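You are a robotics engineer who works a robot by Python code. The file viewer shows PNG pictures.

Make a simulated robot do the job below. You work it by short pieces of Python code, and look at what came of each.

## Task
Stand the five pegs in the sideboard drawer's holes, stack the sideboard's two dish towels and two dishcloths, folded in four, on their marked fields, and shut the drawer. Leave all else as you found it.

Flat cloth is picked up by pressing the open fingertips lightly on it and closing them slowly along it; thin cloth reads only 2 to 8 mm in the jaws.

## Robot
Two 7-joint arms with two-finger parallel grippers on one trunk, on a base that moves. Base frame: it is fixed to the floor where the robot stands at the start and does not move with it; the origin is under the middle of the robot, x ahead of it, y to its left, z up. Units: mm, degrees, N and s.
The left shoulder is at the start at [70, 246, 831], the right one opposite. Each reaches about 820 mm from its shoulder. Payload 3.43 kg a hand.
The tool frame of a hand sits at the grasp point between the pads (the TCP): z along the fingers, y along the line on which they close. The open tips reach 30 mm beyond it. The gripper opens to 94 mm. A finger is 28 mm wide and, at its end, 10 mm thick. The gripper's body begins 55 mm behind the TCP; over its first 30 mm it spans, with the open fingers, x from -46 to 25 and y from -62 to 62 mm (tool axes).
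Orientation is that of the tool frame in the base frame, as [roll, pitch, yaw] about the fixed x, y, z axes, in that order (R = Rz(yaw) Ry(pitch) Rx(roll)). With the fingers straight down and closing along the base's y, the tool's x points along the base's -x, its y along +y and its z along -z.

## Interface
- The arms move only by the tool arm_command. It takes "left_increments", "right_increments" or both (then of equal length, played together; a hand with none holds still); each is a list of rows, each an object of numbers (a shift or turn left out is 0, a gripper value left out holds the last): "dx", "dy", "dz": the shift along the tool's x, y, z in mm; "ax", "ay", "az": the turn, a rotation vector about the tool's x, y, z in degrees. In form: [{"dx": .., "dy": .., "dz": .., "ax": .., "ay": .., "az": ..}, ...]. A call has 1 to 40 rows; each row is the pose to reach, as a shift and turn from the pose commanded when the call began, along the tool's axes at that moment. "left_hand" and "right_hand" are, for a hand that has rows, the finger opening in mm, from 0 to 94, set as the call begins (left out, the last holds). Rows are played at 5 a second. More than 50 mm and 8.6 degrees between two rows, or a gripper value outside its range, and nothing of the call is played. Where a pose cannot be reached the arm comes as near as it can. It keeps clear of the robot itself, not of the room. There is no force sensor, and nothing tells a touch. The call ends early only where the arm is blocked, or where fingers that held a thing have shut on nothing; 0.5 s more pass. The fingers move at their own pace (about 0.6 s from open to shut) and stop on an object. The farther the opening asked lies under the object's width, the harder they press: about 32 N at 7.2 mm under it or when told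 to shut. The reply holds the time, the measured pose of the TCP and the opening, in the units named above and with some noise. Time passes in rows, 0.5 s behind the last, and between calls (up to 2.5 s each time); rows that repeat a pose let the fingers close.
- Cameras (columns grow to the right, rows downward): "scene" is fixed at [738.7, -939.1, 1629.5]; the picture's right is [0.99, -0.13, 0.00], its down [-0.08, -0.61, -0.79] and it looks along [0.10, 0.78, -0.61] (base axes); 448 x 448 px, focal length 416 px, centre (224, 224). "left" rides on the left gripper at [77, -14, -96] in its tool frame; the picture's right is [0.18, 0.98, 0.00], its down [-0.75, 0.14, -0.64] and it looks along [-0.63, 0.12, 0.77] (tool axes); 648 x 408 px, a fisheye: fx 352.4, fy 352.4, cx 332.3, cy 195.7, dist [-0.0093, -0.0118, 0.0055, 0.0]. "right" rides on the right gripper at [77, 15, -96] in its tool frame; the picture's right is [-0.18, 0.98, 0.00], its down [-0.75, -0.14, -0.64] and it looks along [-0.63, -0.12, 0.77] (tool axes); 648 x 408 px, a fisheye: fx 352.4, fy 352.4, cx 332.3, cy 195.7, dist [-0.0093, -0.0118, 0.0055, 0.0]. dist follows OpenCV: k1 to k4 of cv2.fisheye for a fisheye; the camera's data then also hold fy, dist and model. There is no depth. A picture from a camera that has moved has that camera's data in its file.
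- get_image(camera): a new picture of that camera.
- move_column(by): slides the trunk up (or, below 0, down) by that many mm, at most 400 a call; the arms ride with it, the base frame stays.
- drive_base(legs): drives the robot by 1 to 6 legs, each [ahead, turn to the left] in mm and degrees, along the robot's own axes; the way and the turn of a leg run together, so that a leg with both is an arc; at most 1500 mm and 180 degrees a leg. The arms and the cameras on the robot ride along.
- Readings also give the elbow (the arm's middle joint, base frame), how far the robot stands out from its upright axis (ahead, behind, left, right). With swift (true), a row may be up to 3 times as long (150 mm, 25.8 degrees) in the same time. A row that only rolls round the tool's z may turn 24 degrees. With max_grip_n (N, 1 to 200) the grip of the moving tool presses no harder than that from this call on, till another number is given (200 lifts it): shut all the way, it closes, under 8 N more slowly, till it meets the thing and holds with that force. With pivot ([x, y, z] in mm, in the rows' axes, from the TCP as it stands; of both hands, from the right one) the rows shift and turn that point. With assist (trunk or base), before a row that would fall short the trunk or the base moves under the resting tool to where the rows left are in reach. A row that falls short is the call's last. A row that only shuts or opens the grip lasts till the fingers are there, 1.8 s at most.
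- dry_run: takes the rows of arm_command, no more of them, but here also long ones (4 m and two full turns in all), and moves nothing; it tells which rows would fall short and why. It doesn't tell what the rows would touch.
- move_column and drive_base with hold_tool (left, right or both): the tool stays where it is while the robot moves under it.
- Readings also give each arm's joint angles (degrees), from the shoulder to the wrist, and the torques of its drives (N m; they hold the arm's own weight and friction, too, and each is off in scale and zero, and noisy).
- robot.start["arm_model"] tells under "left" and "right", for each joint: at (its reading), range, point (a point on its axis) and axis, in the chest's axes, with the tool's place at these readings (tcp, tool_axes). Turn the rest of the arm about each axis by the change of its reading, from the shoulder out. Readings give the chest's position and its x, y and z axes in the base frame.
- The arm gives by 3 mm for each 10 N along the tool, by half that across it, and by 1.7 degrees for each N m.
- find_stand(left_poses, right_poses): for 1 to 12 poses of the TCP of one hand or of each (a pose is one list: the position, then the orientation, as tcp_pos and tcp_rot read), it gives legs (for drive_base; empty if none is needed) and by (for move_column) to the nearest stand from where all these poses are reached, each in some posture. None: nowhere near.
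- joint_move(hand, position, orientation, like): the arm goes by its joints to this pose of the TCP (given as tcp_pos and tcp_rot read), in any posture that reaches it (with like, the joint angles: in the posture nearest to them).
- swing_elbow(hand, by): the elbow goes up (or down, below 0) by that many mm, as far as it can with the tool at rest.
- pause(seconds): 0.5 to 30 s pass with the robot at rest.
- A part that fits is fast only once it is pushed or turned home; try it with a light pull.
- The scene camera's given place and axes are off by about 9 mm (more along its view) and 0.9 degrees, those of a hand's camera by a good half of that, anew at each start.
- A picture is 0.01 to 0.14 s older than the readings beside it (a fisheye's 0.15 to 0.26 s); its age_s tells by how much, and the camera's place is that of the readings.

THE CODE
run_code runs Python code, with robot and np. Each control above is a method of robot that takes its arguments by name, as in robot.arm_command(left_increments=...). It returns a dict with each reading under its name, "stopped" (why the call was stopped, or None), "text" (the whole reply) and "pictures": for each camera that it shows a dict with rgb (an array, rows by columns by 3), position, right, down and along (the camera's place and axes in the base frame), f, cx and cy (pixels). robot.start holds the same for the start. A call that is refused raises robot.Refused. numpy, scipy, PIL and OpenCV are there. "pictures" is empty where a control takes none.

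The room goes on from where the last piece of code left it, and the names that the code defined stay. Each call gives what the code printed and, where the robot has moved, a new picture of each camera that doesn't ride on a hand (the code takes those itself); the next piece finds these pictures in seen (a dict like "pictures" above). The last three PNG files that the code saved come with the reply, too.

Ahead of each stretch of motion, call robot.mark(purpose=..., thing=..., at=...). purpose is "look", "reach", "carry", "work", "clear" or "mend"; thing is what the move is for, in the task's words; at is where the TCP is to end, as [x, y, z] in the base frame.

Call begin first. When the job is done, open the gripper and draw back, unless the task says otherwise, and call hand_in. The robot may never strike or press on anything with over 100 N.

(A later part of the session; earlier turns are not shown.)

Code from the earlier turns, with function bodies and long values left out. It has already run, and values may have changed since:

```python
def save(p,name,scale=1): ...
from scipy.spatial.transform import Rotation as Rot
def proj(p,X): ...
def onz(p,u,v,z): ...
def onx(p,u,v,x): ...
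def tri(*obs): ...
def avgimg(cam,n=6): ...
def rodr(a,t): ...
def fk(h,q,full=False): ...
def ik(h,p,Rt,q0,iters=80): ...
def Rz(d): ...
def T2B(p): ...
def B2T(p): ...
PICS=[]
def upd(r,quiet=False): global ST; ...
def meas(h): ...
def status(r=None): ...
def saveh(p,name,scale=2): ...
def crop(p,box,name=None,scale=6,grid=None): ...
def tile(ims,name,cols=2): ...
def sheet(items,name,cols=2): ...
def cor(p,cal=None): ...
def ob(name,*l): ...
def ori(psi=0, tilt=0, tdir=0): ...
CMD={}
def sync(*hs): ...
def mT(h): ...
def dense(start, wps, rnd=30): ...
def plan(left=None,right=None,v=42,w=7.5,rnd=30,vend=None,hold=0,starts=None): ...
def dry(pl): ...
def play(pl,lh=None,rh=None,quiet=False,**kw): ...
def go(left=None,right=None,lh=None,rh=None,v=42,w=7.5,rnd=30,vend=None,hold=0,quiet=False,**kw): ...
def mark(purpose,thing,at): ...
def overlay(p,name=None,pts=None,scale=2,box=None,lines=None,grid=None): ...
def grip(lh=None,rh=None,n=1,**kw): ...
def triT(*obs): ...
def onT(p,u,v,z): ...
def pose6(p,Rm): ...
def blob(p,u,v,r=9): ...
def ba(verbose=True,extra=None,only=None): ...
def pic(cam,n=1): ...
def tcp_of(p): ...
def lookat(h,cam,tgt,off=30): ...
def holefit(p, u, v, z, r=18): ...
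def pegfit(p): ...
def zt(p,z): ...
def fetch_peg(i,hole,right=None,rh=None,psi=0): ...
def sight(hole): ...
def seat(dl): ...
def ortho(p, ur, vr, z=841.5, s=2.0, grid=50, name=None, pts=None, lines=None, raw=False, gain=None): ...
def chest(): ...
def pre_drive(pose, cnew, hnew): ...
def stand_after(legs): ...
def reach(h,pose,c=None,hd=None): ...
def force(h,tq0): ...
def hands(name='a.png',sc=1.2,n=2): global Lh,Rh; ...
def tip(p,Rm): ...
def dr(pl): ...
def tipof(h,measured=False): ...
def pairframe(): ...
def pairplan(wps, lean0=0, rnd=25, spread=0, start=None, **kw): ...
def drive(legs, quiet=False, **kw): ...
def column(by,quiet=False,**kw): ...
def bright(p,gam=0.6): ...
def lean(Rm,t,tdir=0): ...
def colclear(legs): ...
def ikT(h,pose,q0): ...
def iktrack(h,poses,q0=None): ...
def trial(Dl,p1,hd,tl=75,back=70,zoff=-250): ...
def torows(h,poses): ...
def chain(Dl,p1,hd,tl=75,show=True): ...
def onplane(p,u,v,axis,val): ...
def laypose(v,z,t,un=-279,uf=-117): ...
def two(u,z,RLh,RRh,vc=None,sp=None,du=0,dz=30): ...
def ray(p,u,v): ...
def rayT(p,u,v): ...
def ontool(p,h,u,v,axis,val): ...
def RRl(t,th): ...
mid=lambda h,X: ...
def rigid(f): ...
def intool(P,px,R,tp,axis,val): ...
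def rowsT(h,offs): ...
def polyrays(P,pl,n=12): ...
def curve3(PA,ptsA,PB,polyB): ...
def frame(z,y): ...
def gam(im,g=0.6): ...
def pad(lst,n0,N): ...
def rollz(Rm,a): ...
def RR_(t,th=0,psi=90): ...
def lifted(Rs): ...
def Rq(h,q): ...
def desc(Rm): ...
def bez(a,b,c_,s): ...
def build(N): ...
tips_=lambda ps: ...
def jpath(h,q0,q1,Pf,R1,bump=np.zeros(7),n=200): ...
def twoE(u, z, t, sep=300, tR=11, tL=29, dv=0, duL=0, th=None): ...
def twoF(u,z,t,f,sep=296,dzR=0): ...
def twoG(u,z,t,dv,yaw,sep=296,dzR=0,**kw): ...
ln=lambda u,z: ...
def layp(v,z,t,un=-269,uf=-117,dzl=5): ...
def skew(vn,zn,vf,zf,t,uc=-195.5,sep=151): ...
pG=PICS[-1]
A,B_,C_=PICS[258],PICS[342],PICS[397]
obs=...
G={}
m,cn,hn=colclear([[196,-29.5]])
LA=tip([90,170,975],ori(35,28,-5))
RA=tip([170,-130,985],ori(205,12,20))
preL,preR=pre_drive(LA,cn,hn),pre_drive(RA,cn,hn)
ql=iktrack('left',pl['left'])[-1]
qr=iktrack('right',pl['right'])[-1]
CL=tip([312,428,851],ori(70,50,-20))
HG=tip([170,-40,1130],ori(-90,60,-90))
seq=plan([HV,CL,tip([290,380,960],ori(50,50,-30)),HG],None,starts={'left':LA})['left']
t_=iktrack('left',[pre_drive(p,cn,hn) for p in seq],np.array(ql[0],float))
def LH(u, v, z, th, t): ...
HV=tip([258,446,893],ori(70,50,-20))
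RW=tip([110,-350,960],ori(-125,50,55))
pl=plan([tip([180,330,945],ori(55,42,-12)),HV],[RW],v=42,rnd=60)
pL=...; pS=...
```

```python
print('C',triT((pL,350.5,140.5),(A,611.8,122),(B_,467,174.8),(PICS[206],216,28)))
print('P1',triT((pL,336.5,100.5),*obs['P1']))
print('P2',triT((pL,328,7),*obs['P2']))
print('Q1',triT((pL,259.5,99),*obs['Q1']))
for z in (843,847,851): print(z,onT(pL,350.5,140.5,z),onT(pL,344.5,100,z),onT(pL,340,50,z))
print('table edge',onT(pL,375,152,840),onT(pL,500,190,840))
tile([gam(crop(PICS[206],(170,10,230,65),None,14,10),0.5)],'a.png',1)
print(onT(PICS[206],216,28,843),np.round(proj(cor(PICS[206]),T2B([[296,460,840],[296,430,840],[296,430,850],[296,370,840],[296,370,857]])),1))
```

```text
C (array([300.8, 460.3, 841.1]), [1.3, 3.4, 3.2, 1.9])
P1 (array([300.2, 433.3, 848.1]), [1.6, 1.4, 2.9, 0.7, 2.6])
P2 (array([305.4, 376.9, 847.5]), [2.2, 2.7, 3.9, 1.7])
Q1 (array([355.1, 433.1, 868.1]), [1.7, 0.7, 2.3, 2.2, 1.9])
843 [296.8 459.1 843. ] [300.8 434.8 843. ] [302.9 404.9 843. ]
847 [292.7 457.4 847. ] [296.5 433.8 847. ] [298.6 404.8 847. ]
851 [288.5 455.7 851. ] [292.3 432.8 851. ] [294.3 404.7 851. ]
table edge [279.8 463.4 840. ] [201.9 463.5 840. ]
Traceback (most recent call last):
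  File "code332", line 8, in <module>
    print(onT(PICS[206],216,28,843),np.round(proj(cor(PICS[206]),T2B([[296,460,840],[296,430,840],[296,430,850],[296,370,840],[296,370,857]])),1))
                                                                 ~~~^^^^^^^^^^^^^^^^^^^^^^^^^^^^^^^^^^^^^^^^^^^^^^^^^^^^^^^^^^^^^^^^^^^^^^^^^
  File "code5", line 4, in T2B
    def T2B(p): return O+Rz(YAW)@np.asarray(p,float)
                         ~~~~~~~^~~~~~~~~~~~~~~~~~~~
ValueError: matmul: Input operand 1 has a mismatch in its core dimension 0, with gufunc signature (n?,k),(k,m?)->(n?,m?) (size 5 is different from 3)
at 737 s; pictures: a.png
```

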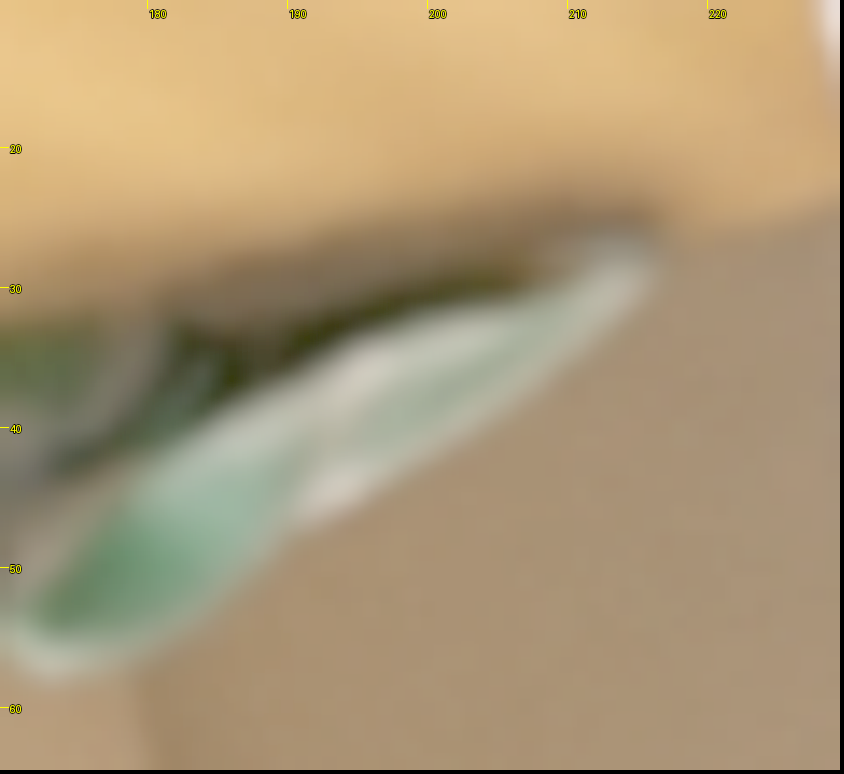

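```python
RS=ori(75,58,-15)
def scoop(u,v,z=849.0,op=50,Rm=RS): return tip(np.array([u,v,z])-op/2*Rm[:,1],Rm)
print(np.round(RS.T,2),tips_(scoop(303,352)))
S0=scoop(288,354,849.3);S1=scoop(303,352);S2=scoop(318,428)
pl=plan([scoop(272,365,858),S0],None,v=26,rnd=15)
plx=plan([scoop(272,365,858),S0,S1,S2],None,v=26,rnd=5);dr(plx)
if dr(pl):
    mark('reach','green dish towel',S2[0])
    play(pl,lh=50)
    pS=pic('scene',6);pL2=pic('left',3)
    tile([overlay(pL2,None,{'C':[298,459,842],'P1':[300,433,848],'P2':[302,373,852],'P3':G['P3']},2.5,grid=50)],'b.png',1)
    gam(crop(pS,(160,90,275,170),None,12,10),0.8).save('a.png')
```

```text
[[-0.3 -1.   0. ]
 [-0.5  0.1 -0.8]
 [ 0.8 -0.2 -0.5]] [315.8 348.6 870.2]
10 rows: every row is in reach
7 rows: every row is in reach
left T [276.6 357.5 886.8] z [0.82, -0.22, -0.53] y [-0.51, 0.14, -0.85] gap 50.2 q [92, 74, 70, 78, -48, -21, 58]
right T [  97.4 -369.2  978.9] z [0.44, 0.63, -0.64] y [0.82, -0.58, -0.0] gap 27.9 q [83, 88, 99, 124, 98, 53, -42]
t 739.1 chest T [-381.4 -122.8 1090.9] hd -0.35
rows 7 err {'left': array([0.4, 0.4, 0.4])} {'left': np.float64(0.3)}
at 739 s; pictures: scene, b.png, a.png
```

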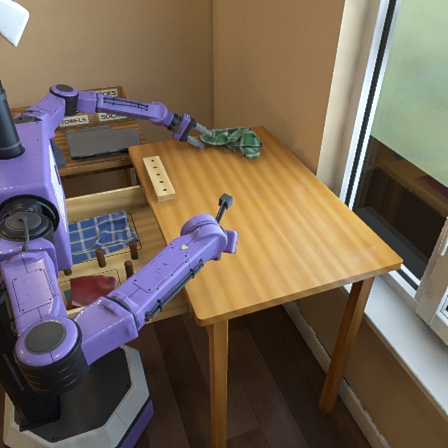

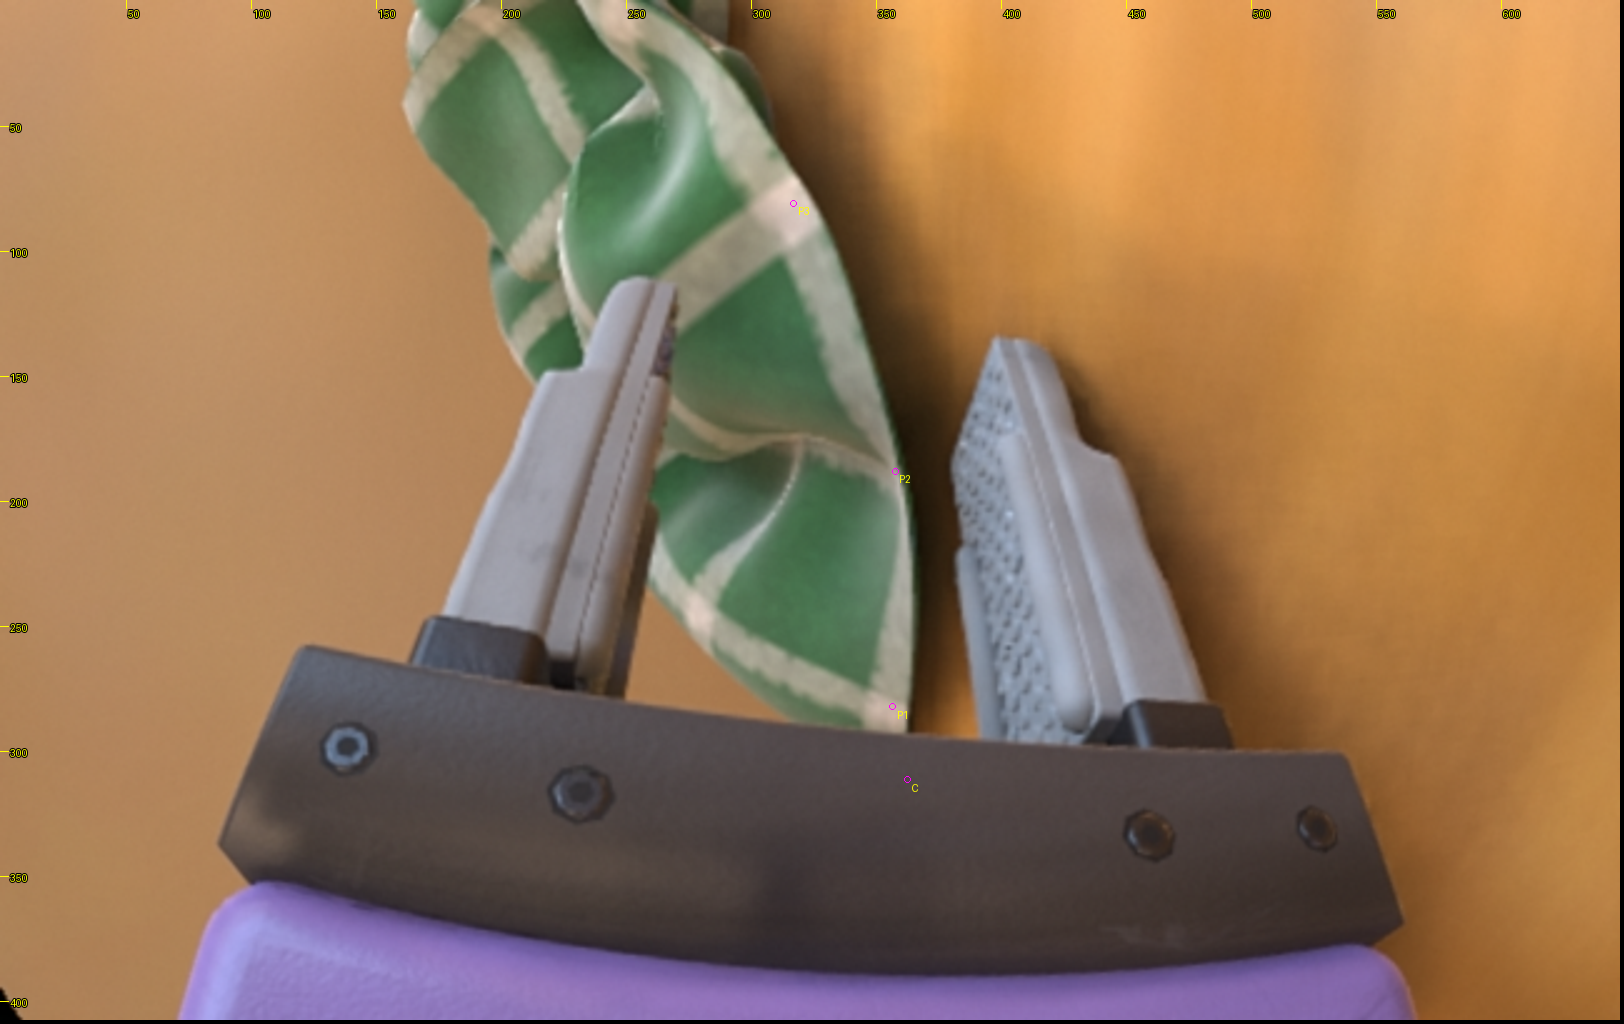

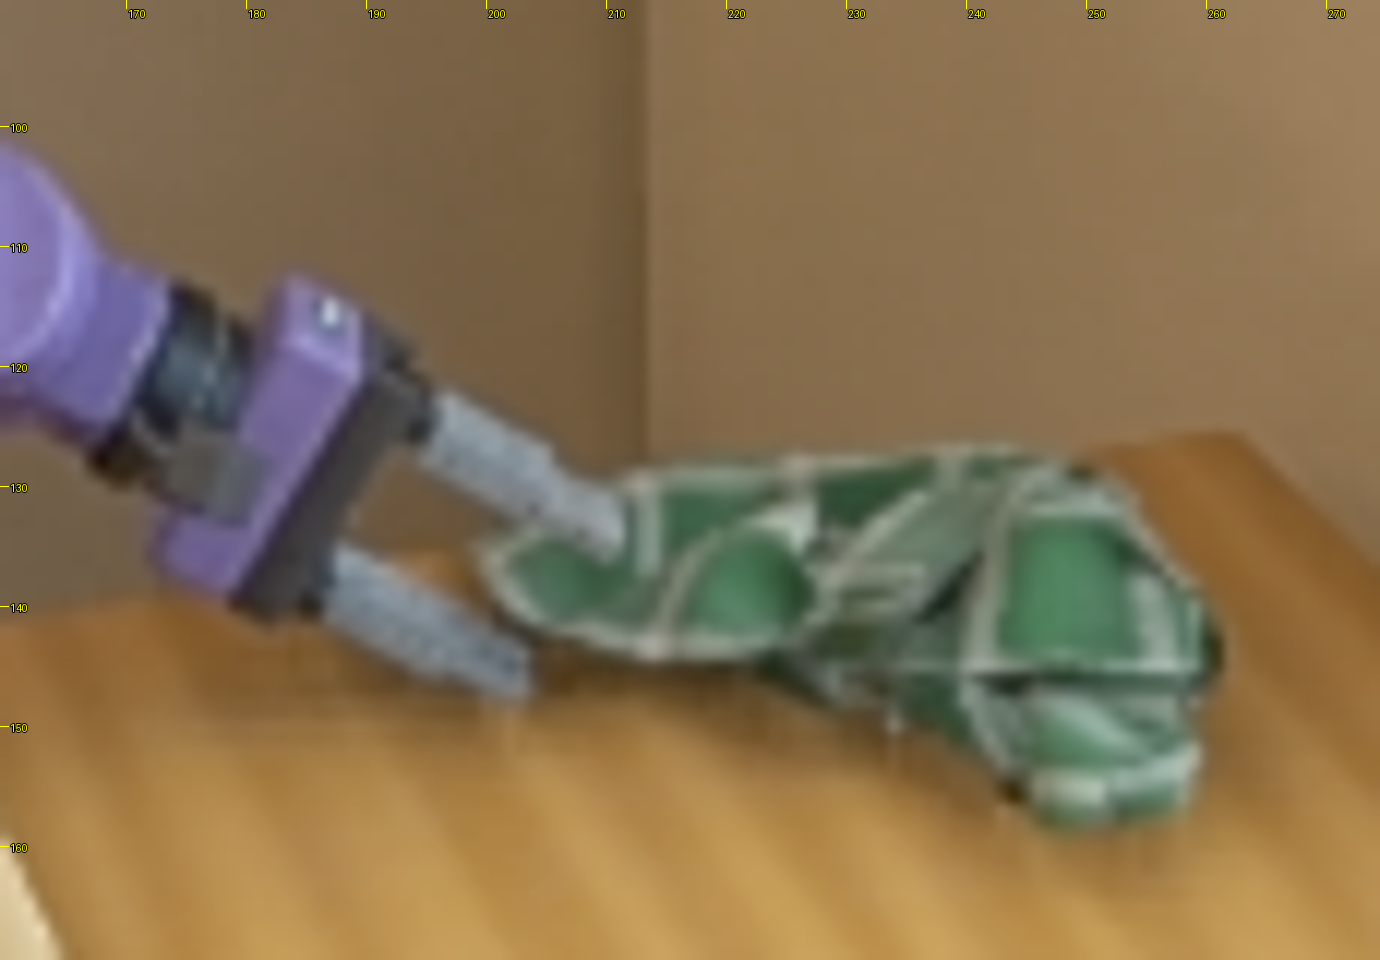

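```python
print('P1',triT((pL,336.5,100.5),(pL2,353,286)),'P2',triT((pL,329,8),(pL2,358,190)),'Q1',triT((pL,259.5,99),(pL2,280,247)),'X',triT((pL,290,25),(pL2,320,177)))
print('P3',triT((pL2,314,85),*obs['P3']),triT((pL2,314,85),(pG,214,143.5)))
tile([crop(pL,(280,0,380,150),None,6,10),crop(pL2,(300,60,420,300),None,4,10)],'a.png',2)
print(curve3(pL,[(338,10),(341,40),(343,70),(345,100)],pL2,[(322,70),(340,110),(354,155),(363,195),(366,240),(363,292)]))
```

```text
P1 (array([299. , 433.8, 851.1]), [0.1, 0.1]) P2 (array([309.5, 379.2, 844.8]), [0.5, 0.5]) Q1 (array([354.7, 434.5, 869.1]), [0.2, 0.2]) X (array([346.9, 386.5, 845.4]), [0.7, 0.7])
P3 (array([321.3, 324.8, 864.8]), [1.7, 1.5, 2.8, 0.9, 2.4]) (array([320.5, 325.4, 864.6]), [1.9, 1.9])
(338, 10) [283.9 383.4 860.6] [0.0, 0.0] [365.2 228.8]
(341, 40) [293.9 399.1 850.3] [0.0, 0.0] [366. 240.]
(343, 70) [303.6 417.1 840.8] [0.0, 0.0] [365.2 253. ]
(345, 100) [309.7 436.8 834.3] [0.0, 0.0] [364.2 270.3]
[[283.9 383.4 860.6]
 [293.9 399.1 850.3]
 [303.6 417.1 840.8]
 [309.7 436.8 834.3]]
at 739 s; pictures: a.png
```

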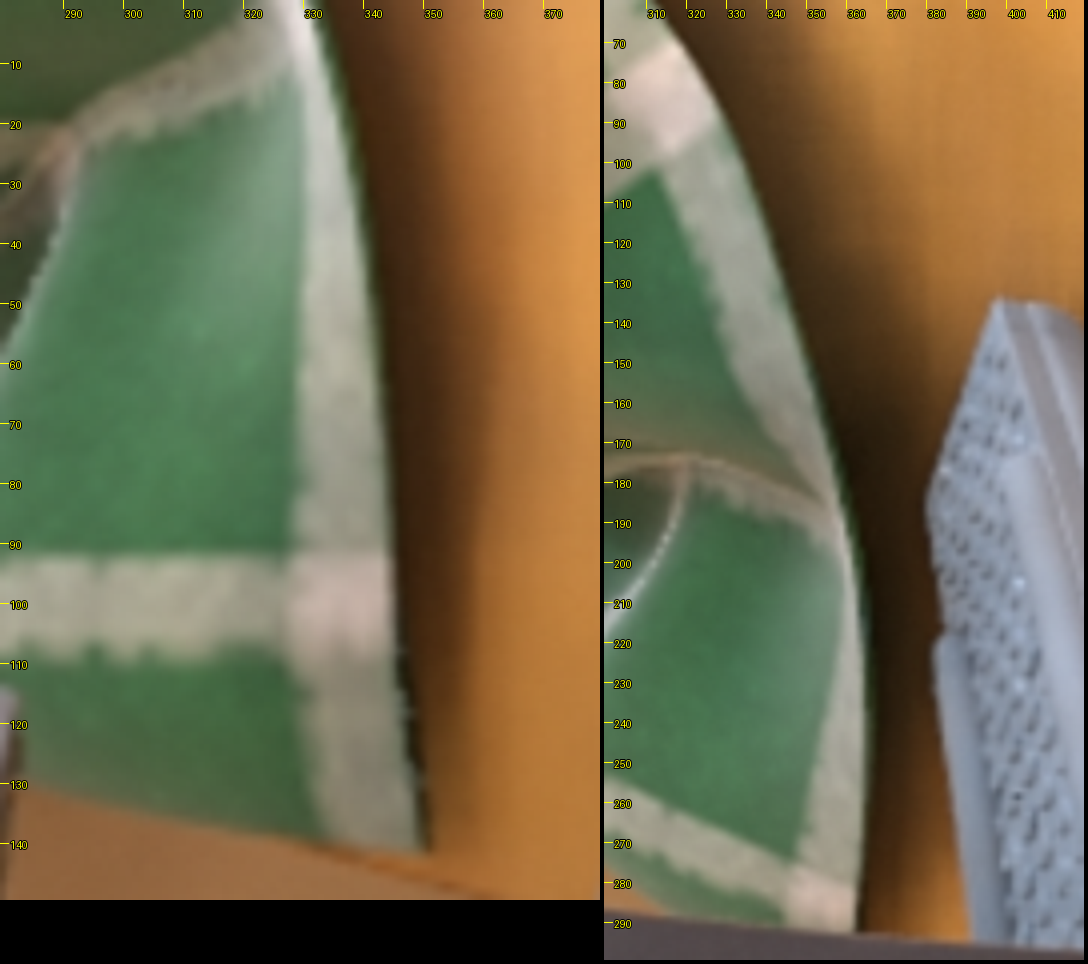

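```python
Sa=scoop(288,388,848.6);Sb=scoop(298,400,848.6);Sc=scoop(319,430,849.2)
p0=plan([Sa],None,v=18,vend=10);p1=plan([Sb,Sc],None,v=9,rnd=4,starts={'left':Sa})
pl={'left':p0['left']+p1['left']}
if dr(pl):
    play(pl)
    pS=pic('scene',6);pL3=pic('left',3)
    tile([overlay(pL3,None,{'C':[298,459,842],'P1':[299,434,851],'Q1':[355,434,869]},2.5,grid=50)],'b.png',1)
    gam(crop(pS,(160,90,275,170),None,12,10),0.8).save('a.png')
```

```text
12 rows: every row is in reach
left T [306.8 432.4 886.7] z [0.82, -0.22, -0.53] y [-0.51, 0.14, -0.85] gap 50.2 q [82, 64, 82, 51, -23, -37, 38]
right T [  96.8 -369.9  979.1] z [0.44, 0.63, -0.64] y [0.82, -0.58, -0.0] gap 27.9 q [83, 88, 99, 124, 98, 53, -42]
t 741.8 chest T [-381.7 -123.3 1090.9] hd -0.36
rows 12 err {'left': array([-0.4, -0.8,  0.4])} {'left': np.float64(0.2)}
at 742 s; pictures: scene, b.png, a.png
```

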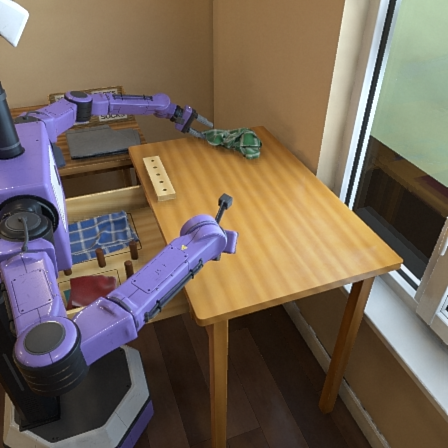

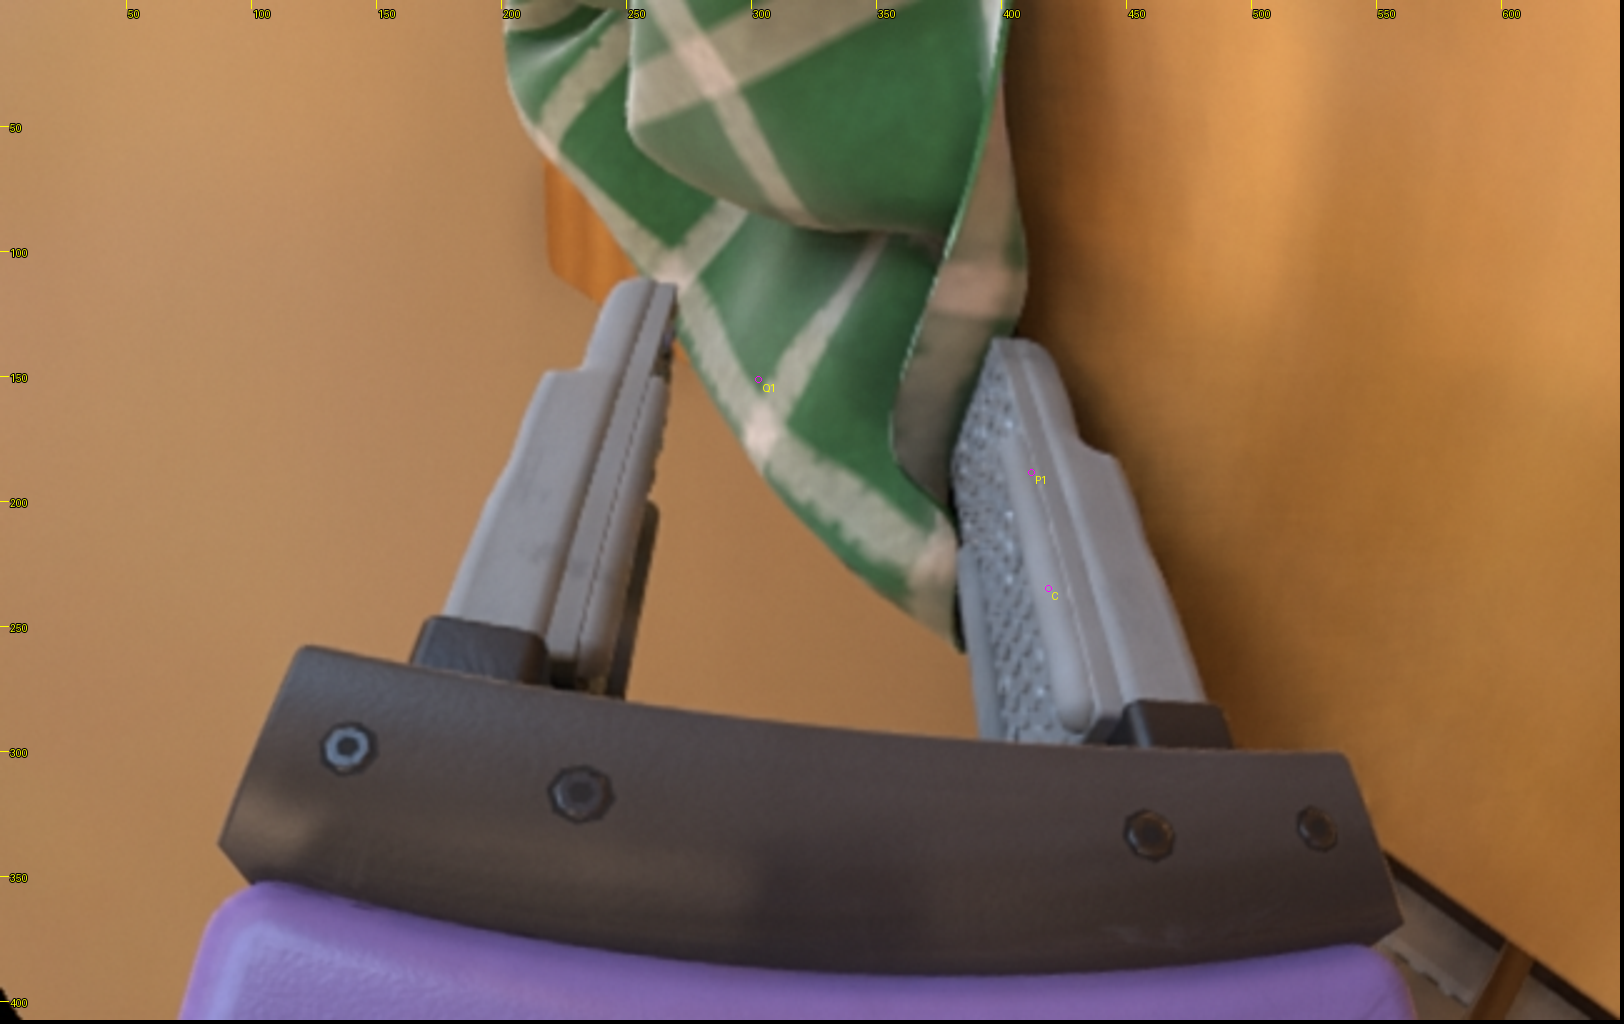

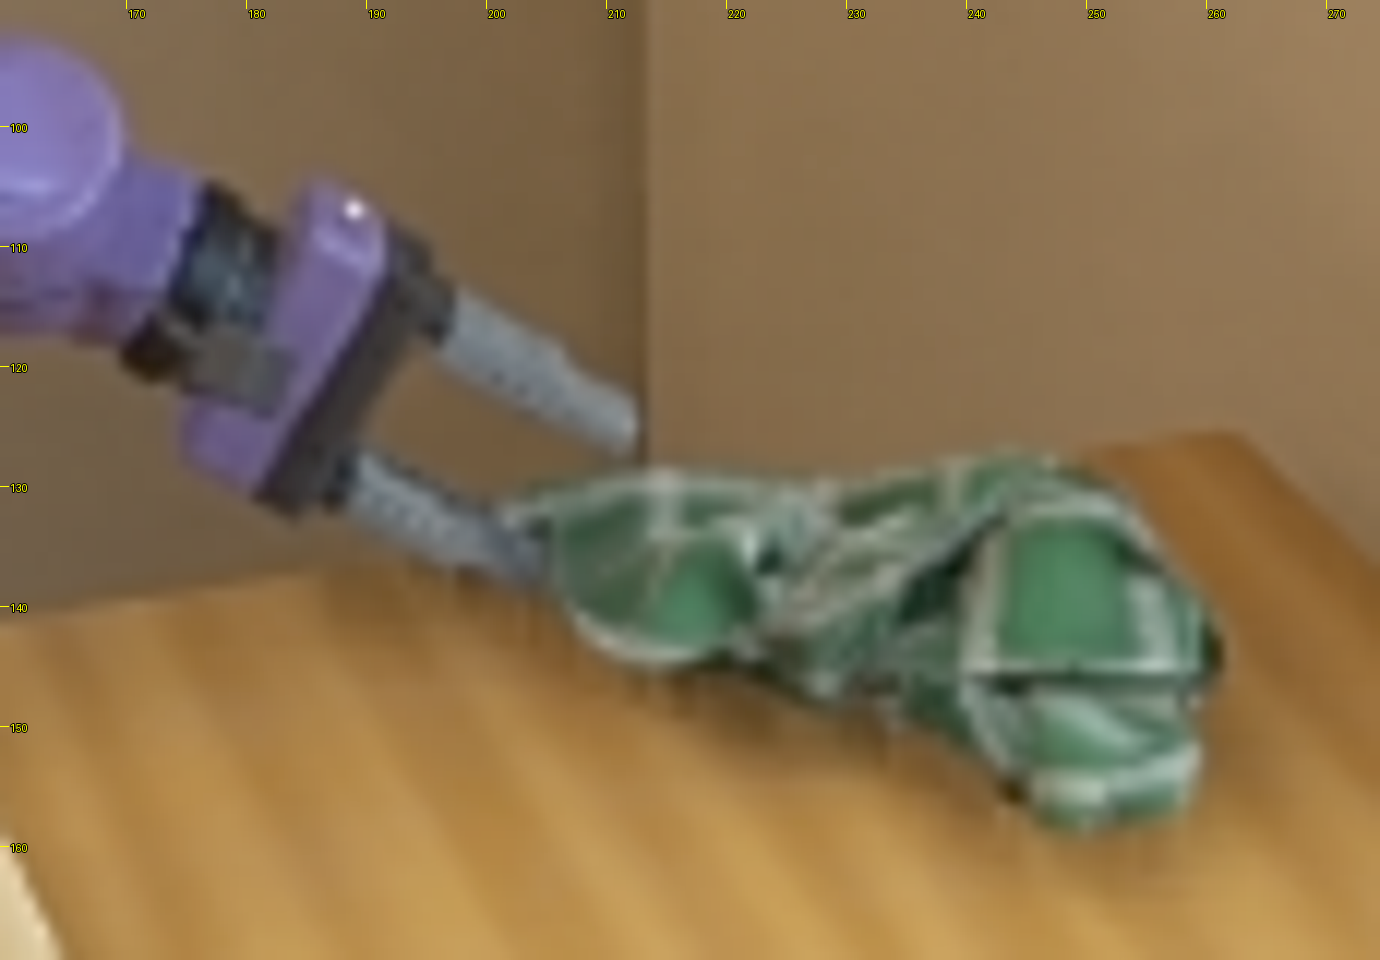

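```python
tile([gam(crop(pL3,(270,80,430,290),None,5,10),0.7),gam(crop(pS,(190,118,230,150),None,26,5),0.7)],'a.png',2)
print('C',triT((pL3,384,260),(pS,200.5,132.3)),'P1',triT((pL3,375,228),(pS,203,131.7)),'Q1',triT((pL3,304,170),(pS,214.5,130)))
print(B2T(pL3['position']))
for z in (845,855,865,875): print(z,onT(pL3,384,260,z),onT(pL3,375,228,z),onT(pL3,304,170,z),onT(pL3,356,178,z))
```

```text
C (array([314.8, 483.9, 842.3]), [1.6, 1.6]) P1 (array([318.5, 463.6, 851.2]), [0.8, 0.8]) Q1 (array([365.8, 449.2, 860.3]), [1.6, 1.6])
[215.5 377.1 950. ]
845 [314.3 482.7 845. ] [323.9 468.6 845. ] [395.2 464.1 845. ] [342.2 448.4 845. ]
855 [304.8 472.3 855. ] [313.5 459.5 855. ] [378.  455.5 855. ] [330.1 441.3 855. ]
865 [295.3 461.9 865. ] [303.1 450.5 865. ] [360.7 446.9 865. ] [317.9 434.1 865. ]
875 [285.8 451.5 875. ] [292.7 441.4 875. ] [343.5 438.2 875. ] [305.8 427.  875. ]
at 742 s; pictures: a.png
```

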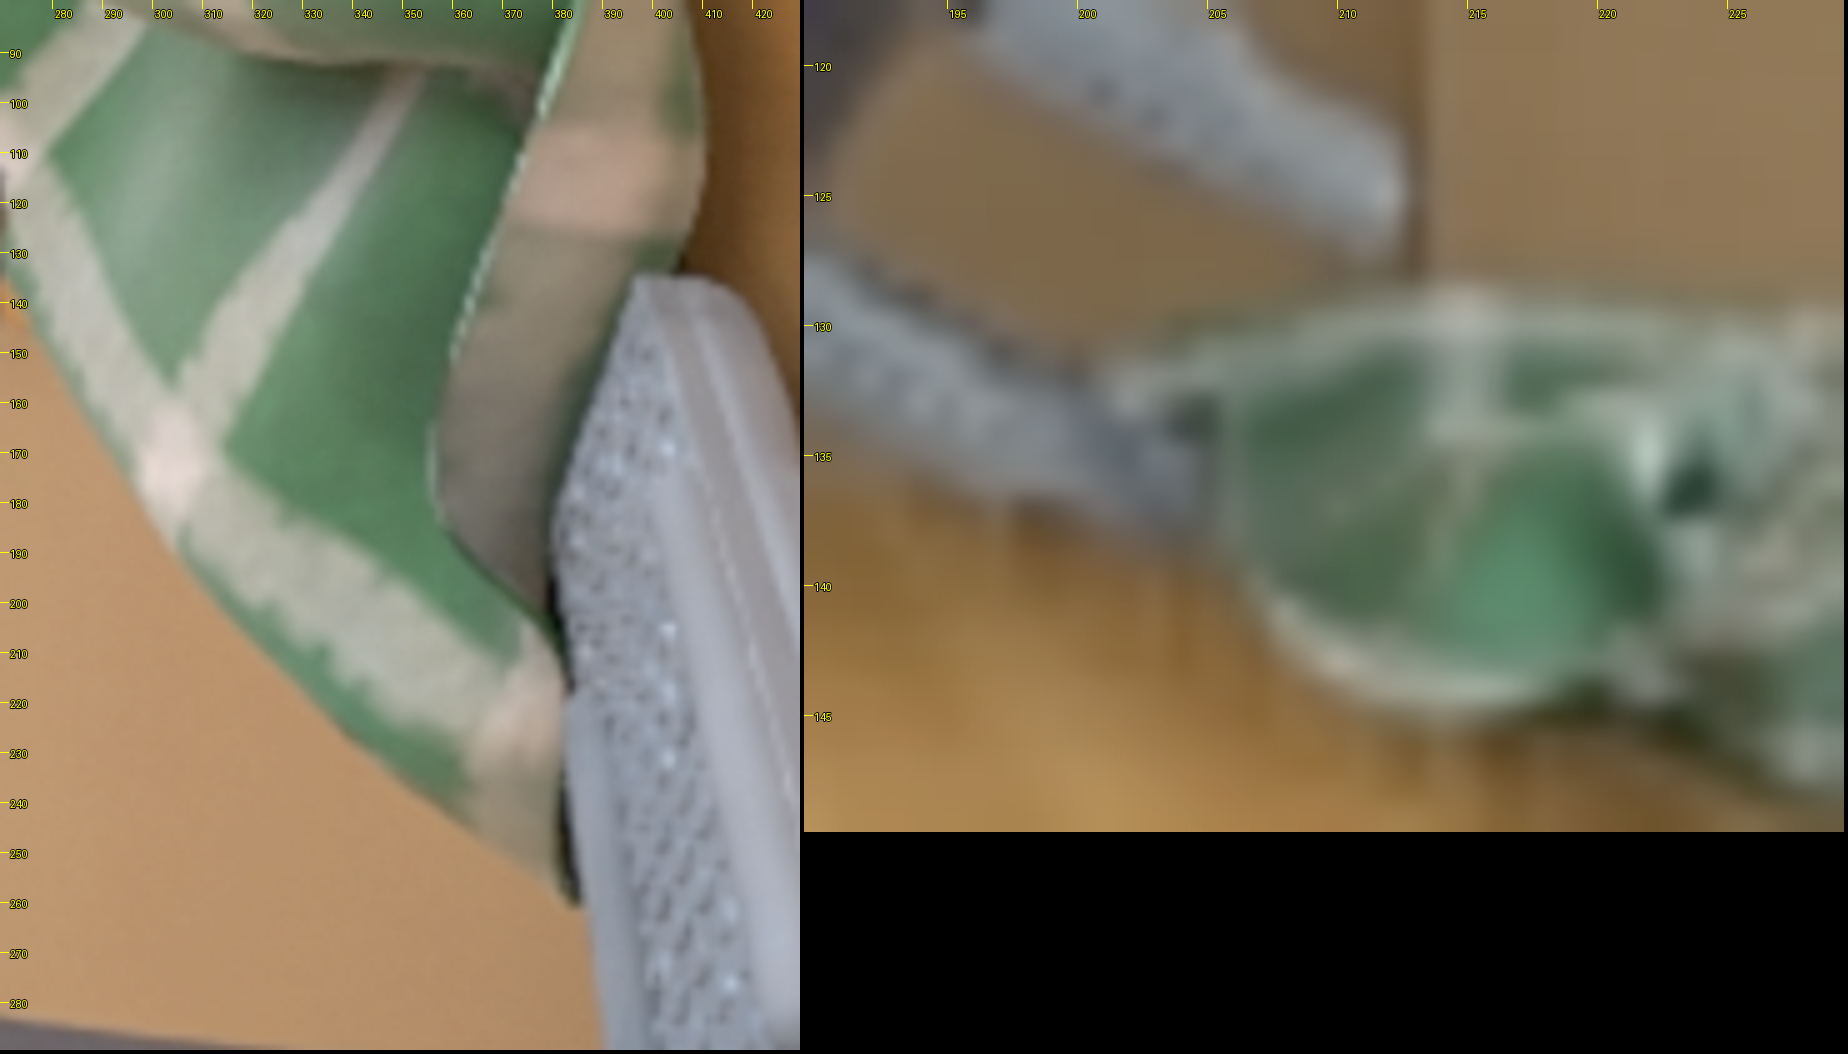

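```python
for az in (-15,-8,0):
    Rm=ori(90+az,55,az)
    pl=plan([scoop(317,448,849.2),tip([280,470,874],Rm),tip([280,490,848],Rm),tip([338,484,845],Rm)],None,v=20,rnd=10)
    print(az,reach('left',pl['left'][-1]));dr(pl);print(iktrack('left',pl['left'])[-1])
```

```text
-15 (637, [542.0, 657.0, -120.0])
10 rows: left hand would fall short: row 9, 10 (row 9: the arm is stretched; short by 8.0 mm and 0.0 degrees; the last pose is in reach with the trunk moved by -100.0 mm; with assist the robot looks for a place from which the rows are in reach)
([79, 49, 73, 17, 3, -55, 28], 10)
-8 (620, [537.0, 636.0, -120.0])
10 rows: every row is in reach
([78, 54, 83, 28, -17, -43, 36], 0)
0 (603, [536.0, 611.0, -120.0])
10 rows: every row is in reach
([83, 59, 75, 42, -31, -28, 51], 0)
at 742 s; pictures: scene
```

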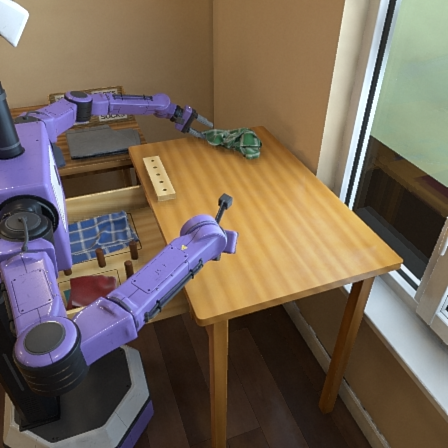

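```python
RC=ori(82,55,-8)
p0=plan([scoop(319,449,849.4)],None,v=8)
e=p0['left'][-1]
p1=plan([scoop(292,452,853),tip([288,490,866],RC),tip([286,491,858],RC)],None,v=22,rnd=12,starts={'left':e})
pl={'left':p0['left']+p1['left']}
if dr(pl):
    play(pl)
    pS=pic('scene',6);pL4=pic('left',3)
    tile([overlay(pL4,None,{'e1':[300,463,840],'e2':[350,463,840]},2.5,grid=50)],'b.png',1)
    gam(crop(pS,(175,105,235,155),None,20,5),0.8).save('a.png')
```

```text
11 rows: every row is in reach
left T [262.7 494.3 875.1] z [0.81, -0.11, -0.57] y [-0.57, 0.08, -0.82] gap 50.4 q [80, 71, 83, 54, -28, -35, 42]
right T [  97.4 -369.7  978.7] z [0.44, 0.63, -0.64] y [0.82, -0.57, -0.0] gap 27.9 q [83, 88, 99, 124, 98, 53, -42]
t 744.4 chest T [-381.1 -123.2 1093. ] hd -0.34
rows 11 err {'left': array([ 1.1, -0.2, -0.1])} {'left': np.float64(0.14)}
at 744 s; pictures: scene, b.png, a.png
```

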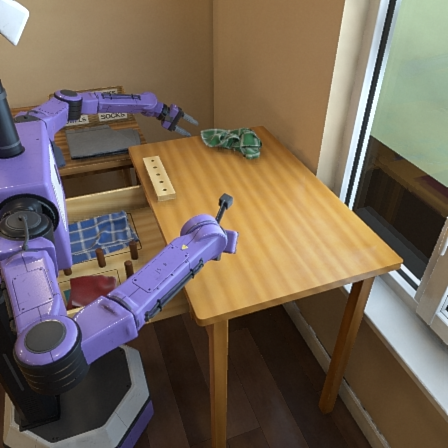

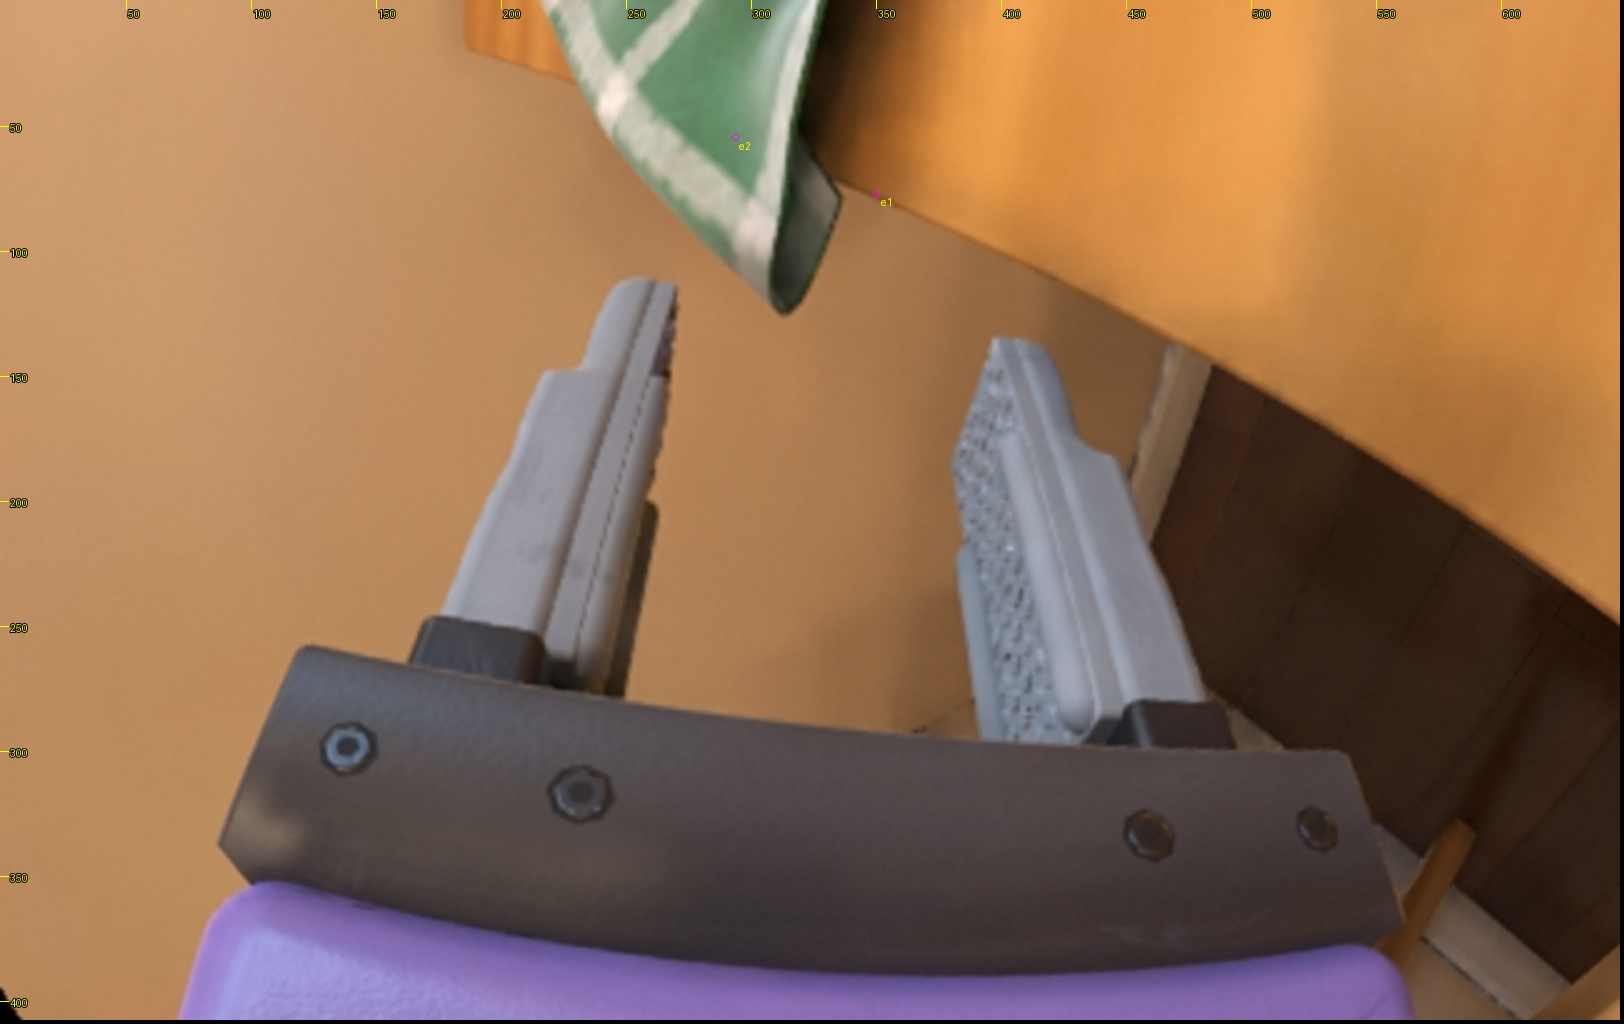

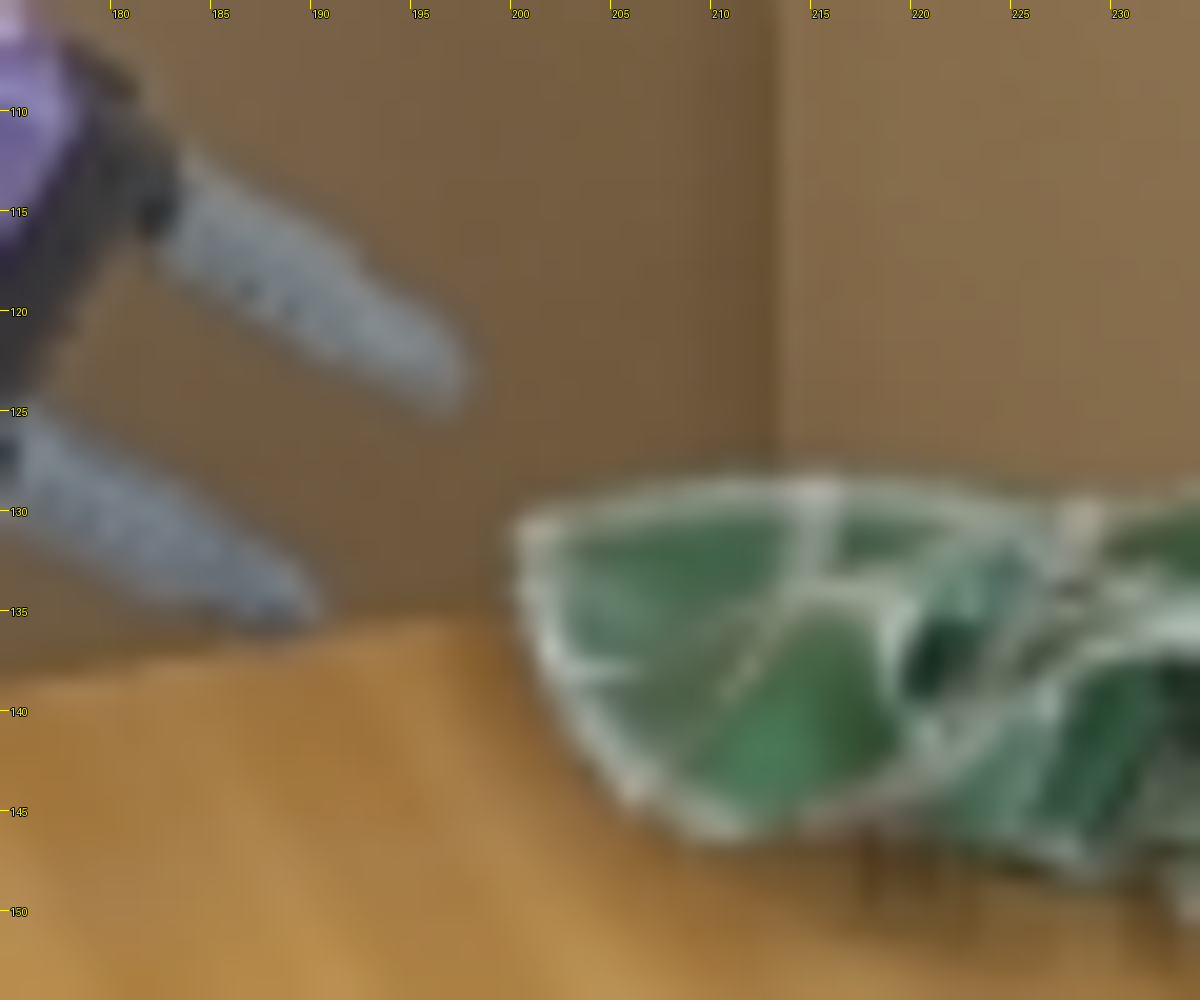

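```python
print('P1',triT((pL4,301,93),(pS,201.3,131)),'Q1',triT((pL4,245,38),(pS,215.3,129.3)))
for z in (841,850,858,866): print(z,'A',onT(pL4,336,79,z),'fold',onT(pL4,314,125,z),'rimP1',onT(pL4,309,93,z),'rim',onT(pL4,318,50,z),onT(pL4,329,2,z))
print([np.round(onT(pS,202.5,138,z)) for z in (850,860,870)],[np.round(onT(pS,206,144,z)) for z in (850,860,870)])
RC2=ori(-98,58,-8)
def scoop2(u,v,z=849.0,op=44,Rm=RC2): return tip(np.array([u,v,z])+op/2*Rm[:,1],Rm)
mid=tip([262,478,900],ori(-8,56,-8))
E0=scoop2(268,452,856)
pl=plan([mid,E0],None,v=30,w=8.4,rnd=20);dr(pl);print(iktrack('left',pl['left'])[::3])
pl_=plan([mid,E0,scoop2(330,445)],None,v=30,w=8.4,rnd=20);dr(pl_)
```

```text
P1 (array([315.2, 473.6, 853.3]), [1.9, 1.9]) Q1 (array([371.5, 455.4, 859.3]), [1.1, 1.1])
841 A [308.7 466.3 841. ] fold [322.7 495.4 841. ] rimP1 [329.9 479.8 841. ] rim [325.6 455.6 841. ] [320.8 430.7 841. ]
850 A [297.4 462.5 850. ] fold [310.1 489.  850. ] rimP1 [316.7 474.8 850. ] rim [312.7 452.8 850. ] [308.4 430.2 850. ]
858 A [287.3 459.2 858. ] fold [298.9 483.4 858. ] rimP1 [304.9 470.4 858. ] rim [301.3 450.4 858. ] [297.3 429.7 858. ]
866 A [277.2 455.9 866. ] fold [287.7 477.8 866. ] rimP1 [293.1 466.  866. ] rim [289.8 447.9 866. ] [286.3 429.2 866. ]
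[array([300., 412., 850.]), array([294., 392., 860.]), array([288., 373., 870.])] [array([296., 356., 850.]), array([290., 337., 860.]), array([284., 319., 870.])]
24 rows: every row is in reach
[([80, 72, 84, 55, -29, -35, 40], 0), ([79, 75, 86, 59, -35, -35, 21], 0), ([79, 77, 89, 63, -39, -35, 1], 0), ([78, 79, 91, 66, -43, -35, -21], 0), ([76, 80, 93, 68, -45, -34, -43], 0), ([74, 80, 95, 69, -47, -32, -67], 0), ([71, 79, 98, 70, -48, -30, -92], 0), ([68, 78, 100, 70, -48, -29, -116], 0)]
26 rows: every row is in reach
at 744 s; pictures: scene
```

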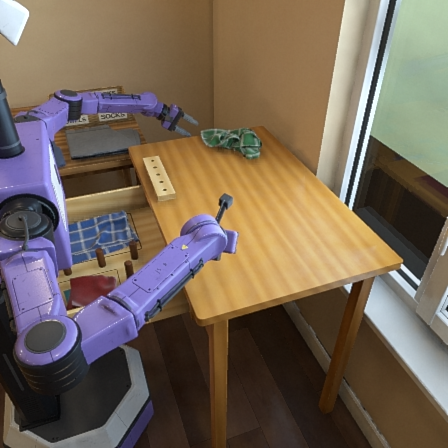

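```python
RC2=ori(-98,55,-8)
p0=CMD['left'][0];R0c=CMD['left'][1]
E1=tip([296,489,852],RC2)
rows=[]
fr=[0.07,0.19,0.32,0.45,0.58,0.71,0.83,0.93,1.0]
for f in fr:
    Rm=R0c@Rot.from_euler('z',180*f,degrees=True).as_matrix()
    rows.append((p0.copy(),Rm))
print(np.round(rows[4][1].T,2),np.round(Rot.from_matrix(rows[-1][1].T@RC2).magnitude(),3))
print(iktrack('left',rows)[::2])
# clearance of the gripper's corners and camera over the top while rolling
for ps in rows:
    P_=[ps[0]+ps[1]@np.array(q) for q in [(x,y,z) for x in(-46,25) for y in(-62,62) for z in(-55,-85)]+[(100,-14,-96),(x:=14,37,30),(14,-37,30),(-14,37,30),(-14,-37,30)]]
    print(round(min([q[2] for q in P_ if q[1]<468]+[999])),end=' ')
pl={'left':rows+plan([E1],None,v=12,starts={'left':rows[-1]})['left']}
dr(pl)
```

```text
Traceback (most recent call last):
  File "code340", line 13
SyntaxError: assignment expression cannot be used in a comprehension iterable expression
at 744 s; pictures: none, as the robot has not moved
```

```python
RC2=ori(-98,55,-8)
p0=CMD['left'][0];R0c=CMD['left'][1]
E1=tip([296,489,852],RC2)
rows=[]
fr=[0.07,0.19,0.32,0.45,0.58,0.71,0.83,0.93,1.0]
for f in fr:
    Rm=R0c@Rot.from_euler('z',180*f,degrees=True).as_matrix()
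    rows.append((p0.copy(),Rm))
print(np.round(rows[4][1].T,2),np.round(Rot.from_matrix(rows[-1][1].T@RC2).magnitude(),3))
print(iktrack('left',rows)[::2])
HULL=[(x,y,z) for x in(-46,25) for y in(-62,62) for z in(-55,-85)]+[(100,-14,-96),(14,37,30),(14,-37,30),(-14,37,30),(-14,-37,30)]
for ps in rows:
    P_=[ps[0]+ps[1]@np.array(q) for q in HULL]
    print(round(min([q[2] for q in P_ if q[1]<468]+[999])),end=' ')
pl={'left':rows+plan([E1],None,v=12,starts={'left':rows[-1]})['left']}
dr(pl)
```

```text
[[-0.5  0.3 -0.8]
 [ 0.3  0.9  0.2]
 [ 0.8 -0.1 -0.6]] 0.0
[([78, 72, 85, 54, -30, -36, 31], 0), ([74, 72, 92, 54, -34, -37, -12], 0), ([69, 71, 100, 54, -38, -38, -57], 0), ([65, 71, 106, 54, -42, -39, -100], 0), ([62, 71, 111, 54, -44, -40, -130], 0)]
885 877 865 851 839 848 838 865 856 12 rows: every row is in reach
at 744 s; pictures: scene
```

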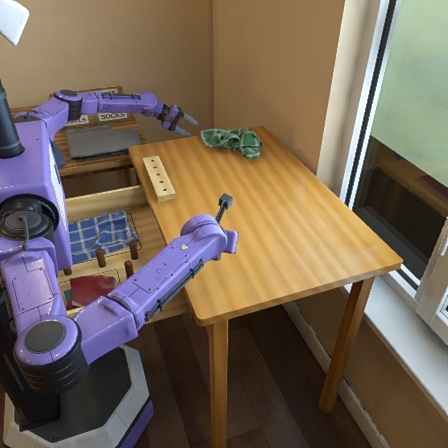

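```python
rows=[]
for f in fr:
    Rm=R0c@Rot.from_euler('z',180*f,degrees=True).as_matrix()
    rows.append((p0+np.array([-4,8,24])*np.sin(np.pi*min(1,f*0.93))**0.7,Rm))
pl={'left':rows+plan([E1],None,v=12,starts={'left':rows[-1]})['left']}
for ps in pl['left']:
    P_=[ps[0]+ps[1]@np.array(q) for q in HULL]
    print(round(min([q[2] for q in P_ if q[1]<468]+[999])),end=' ')
if dr(pl):
    play(pl,lh=46,swift=True)
    pS=pic('scene',6);pL5=pic('left',3)
    tile([overlay(pL5,None,{'e1':[300,463,840],'e2':[350,463,840],'A':[309,466,841],'P1':[315,473.6,853],'Q1':[371,455,859]},2.5,grid=50)],'b.png',1)
```

```text
931 892 885 875 885 870 900 878 864 861 856 852 850 13 rows: every row is in reach
left T [272.3 492.7 868.9] z [0.81, -0.12, -0.57] y [0.57, -0.08, 0.82] gap 46.4 q [65, 68, 106, 50, -40, -40, -132]
right T [  97.4 -369.4  978.9] z [0.44, 0.63, -0.64] y [0.82, -0.58, -0.0] gap 27.9 q [83, 88, 99, 124, 98, 52, -42]
t 747.9 chest T [-381.1 -122.7 1093.8] hd -0.35
rows 13 err {'left': array([ 0.6,  0.3, -0.3])} {'left': np.float64(0.14)}
at 748 s; pictures: scene, b.png
```

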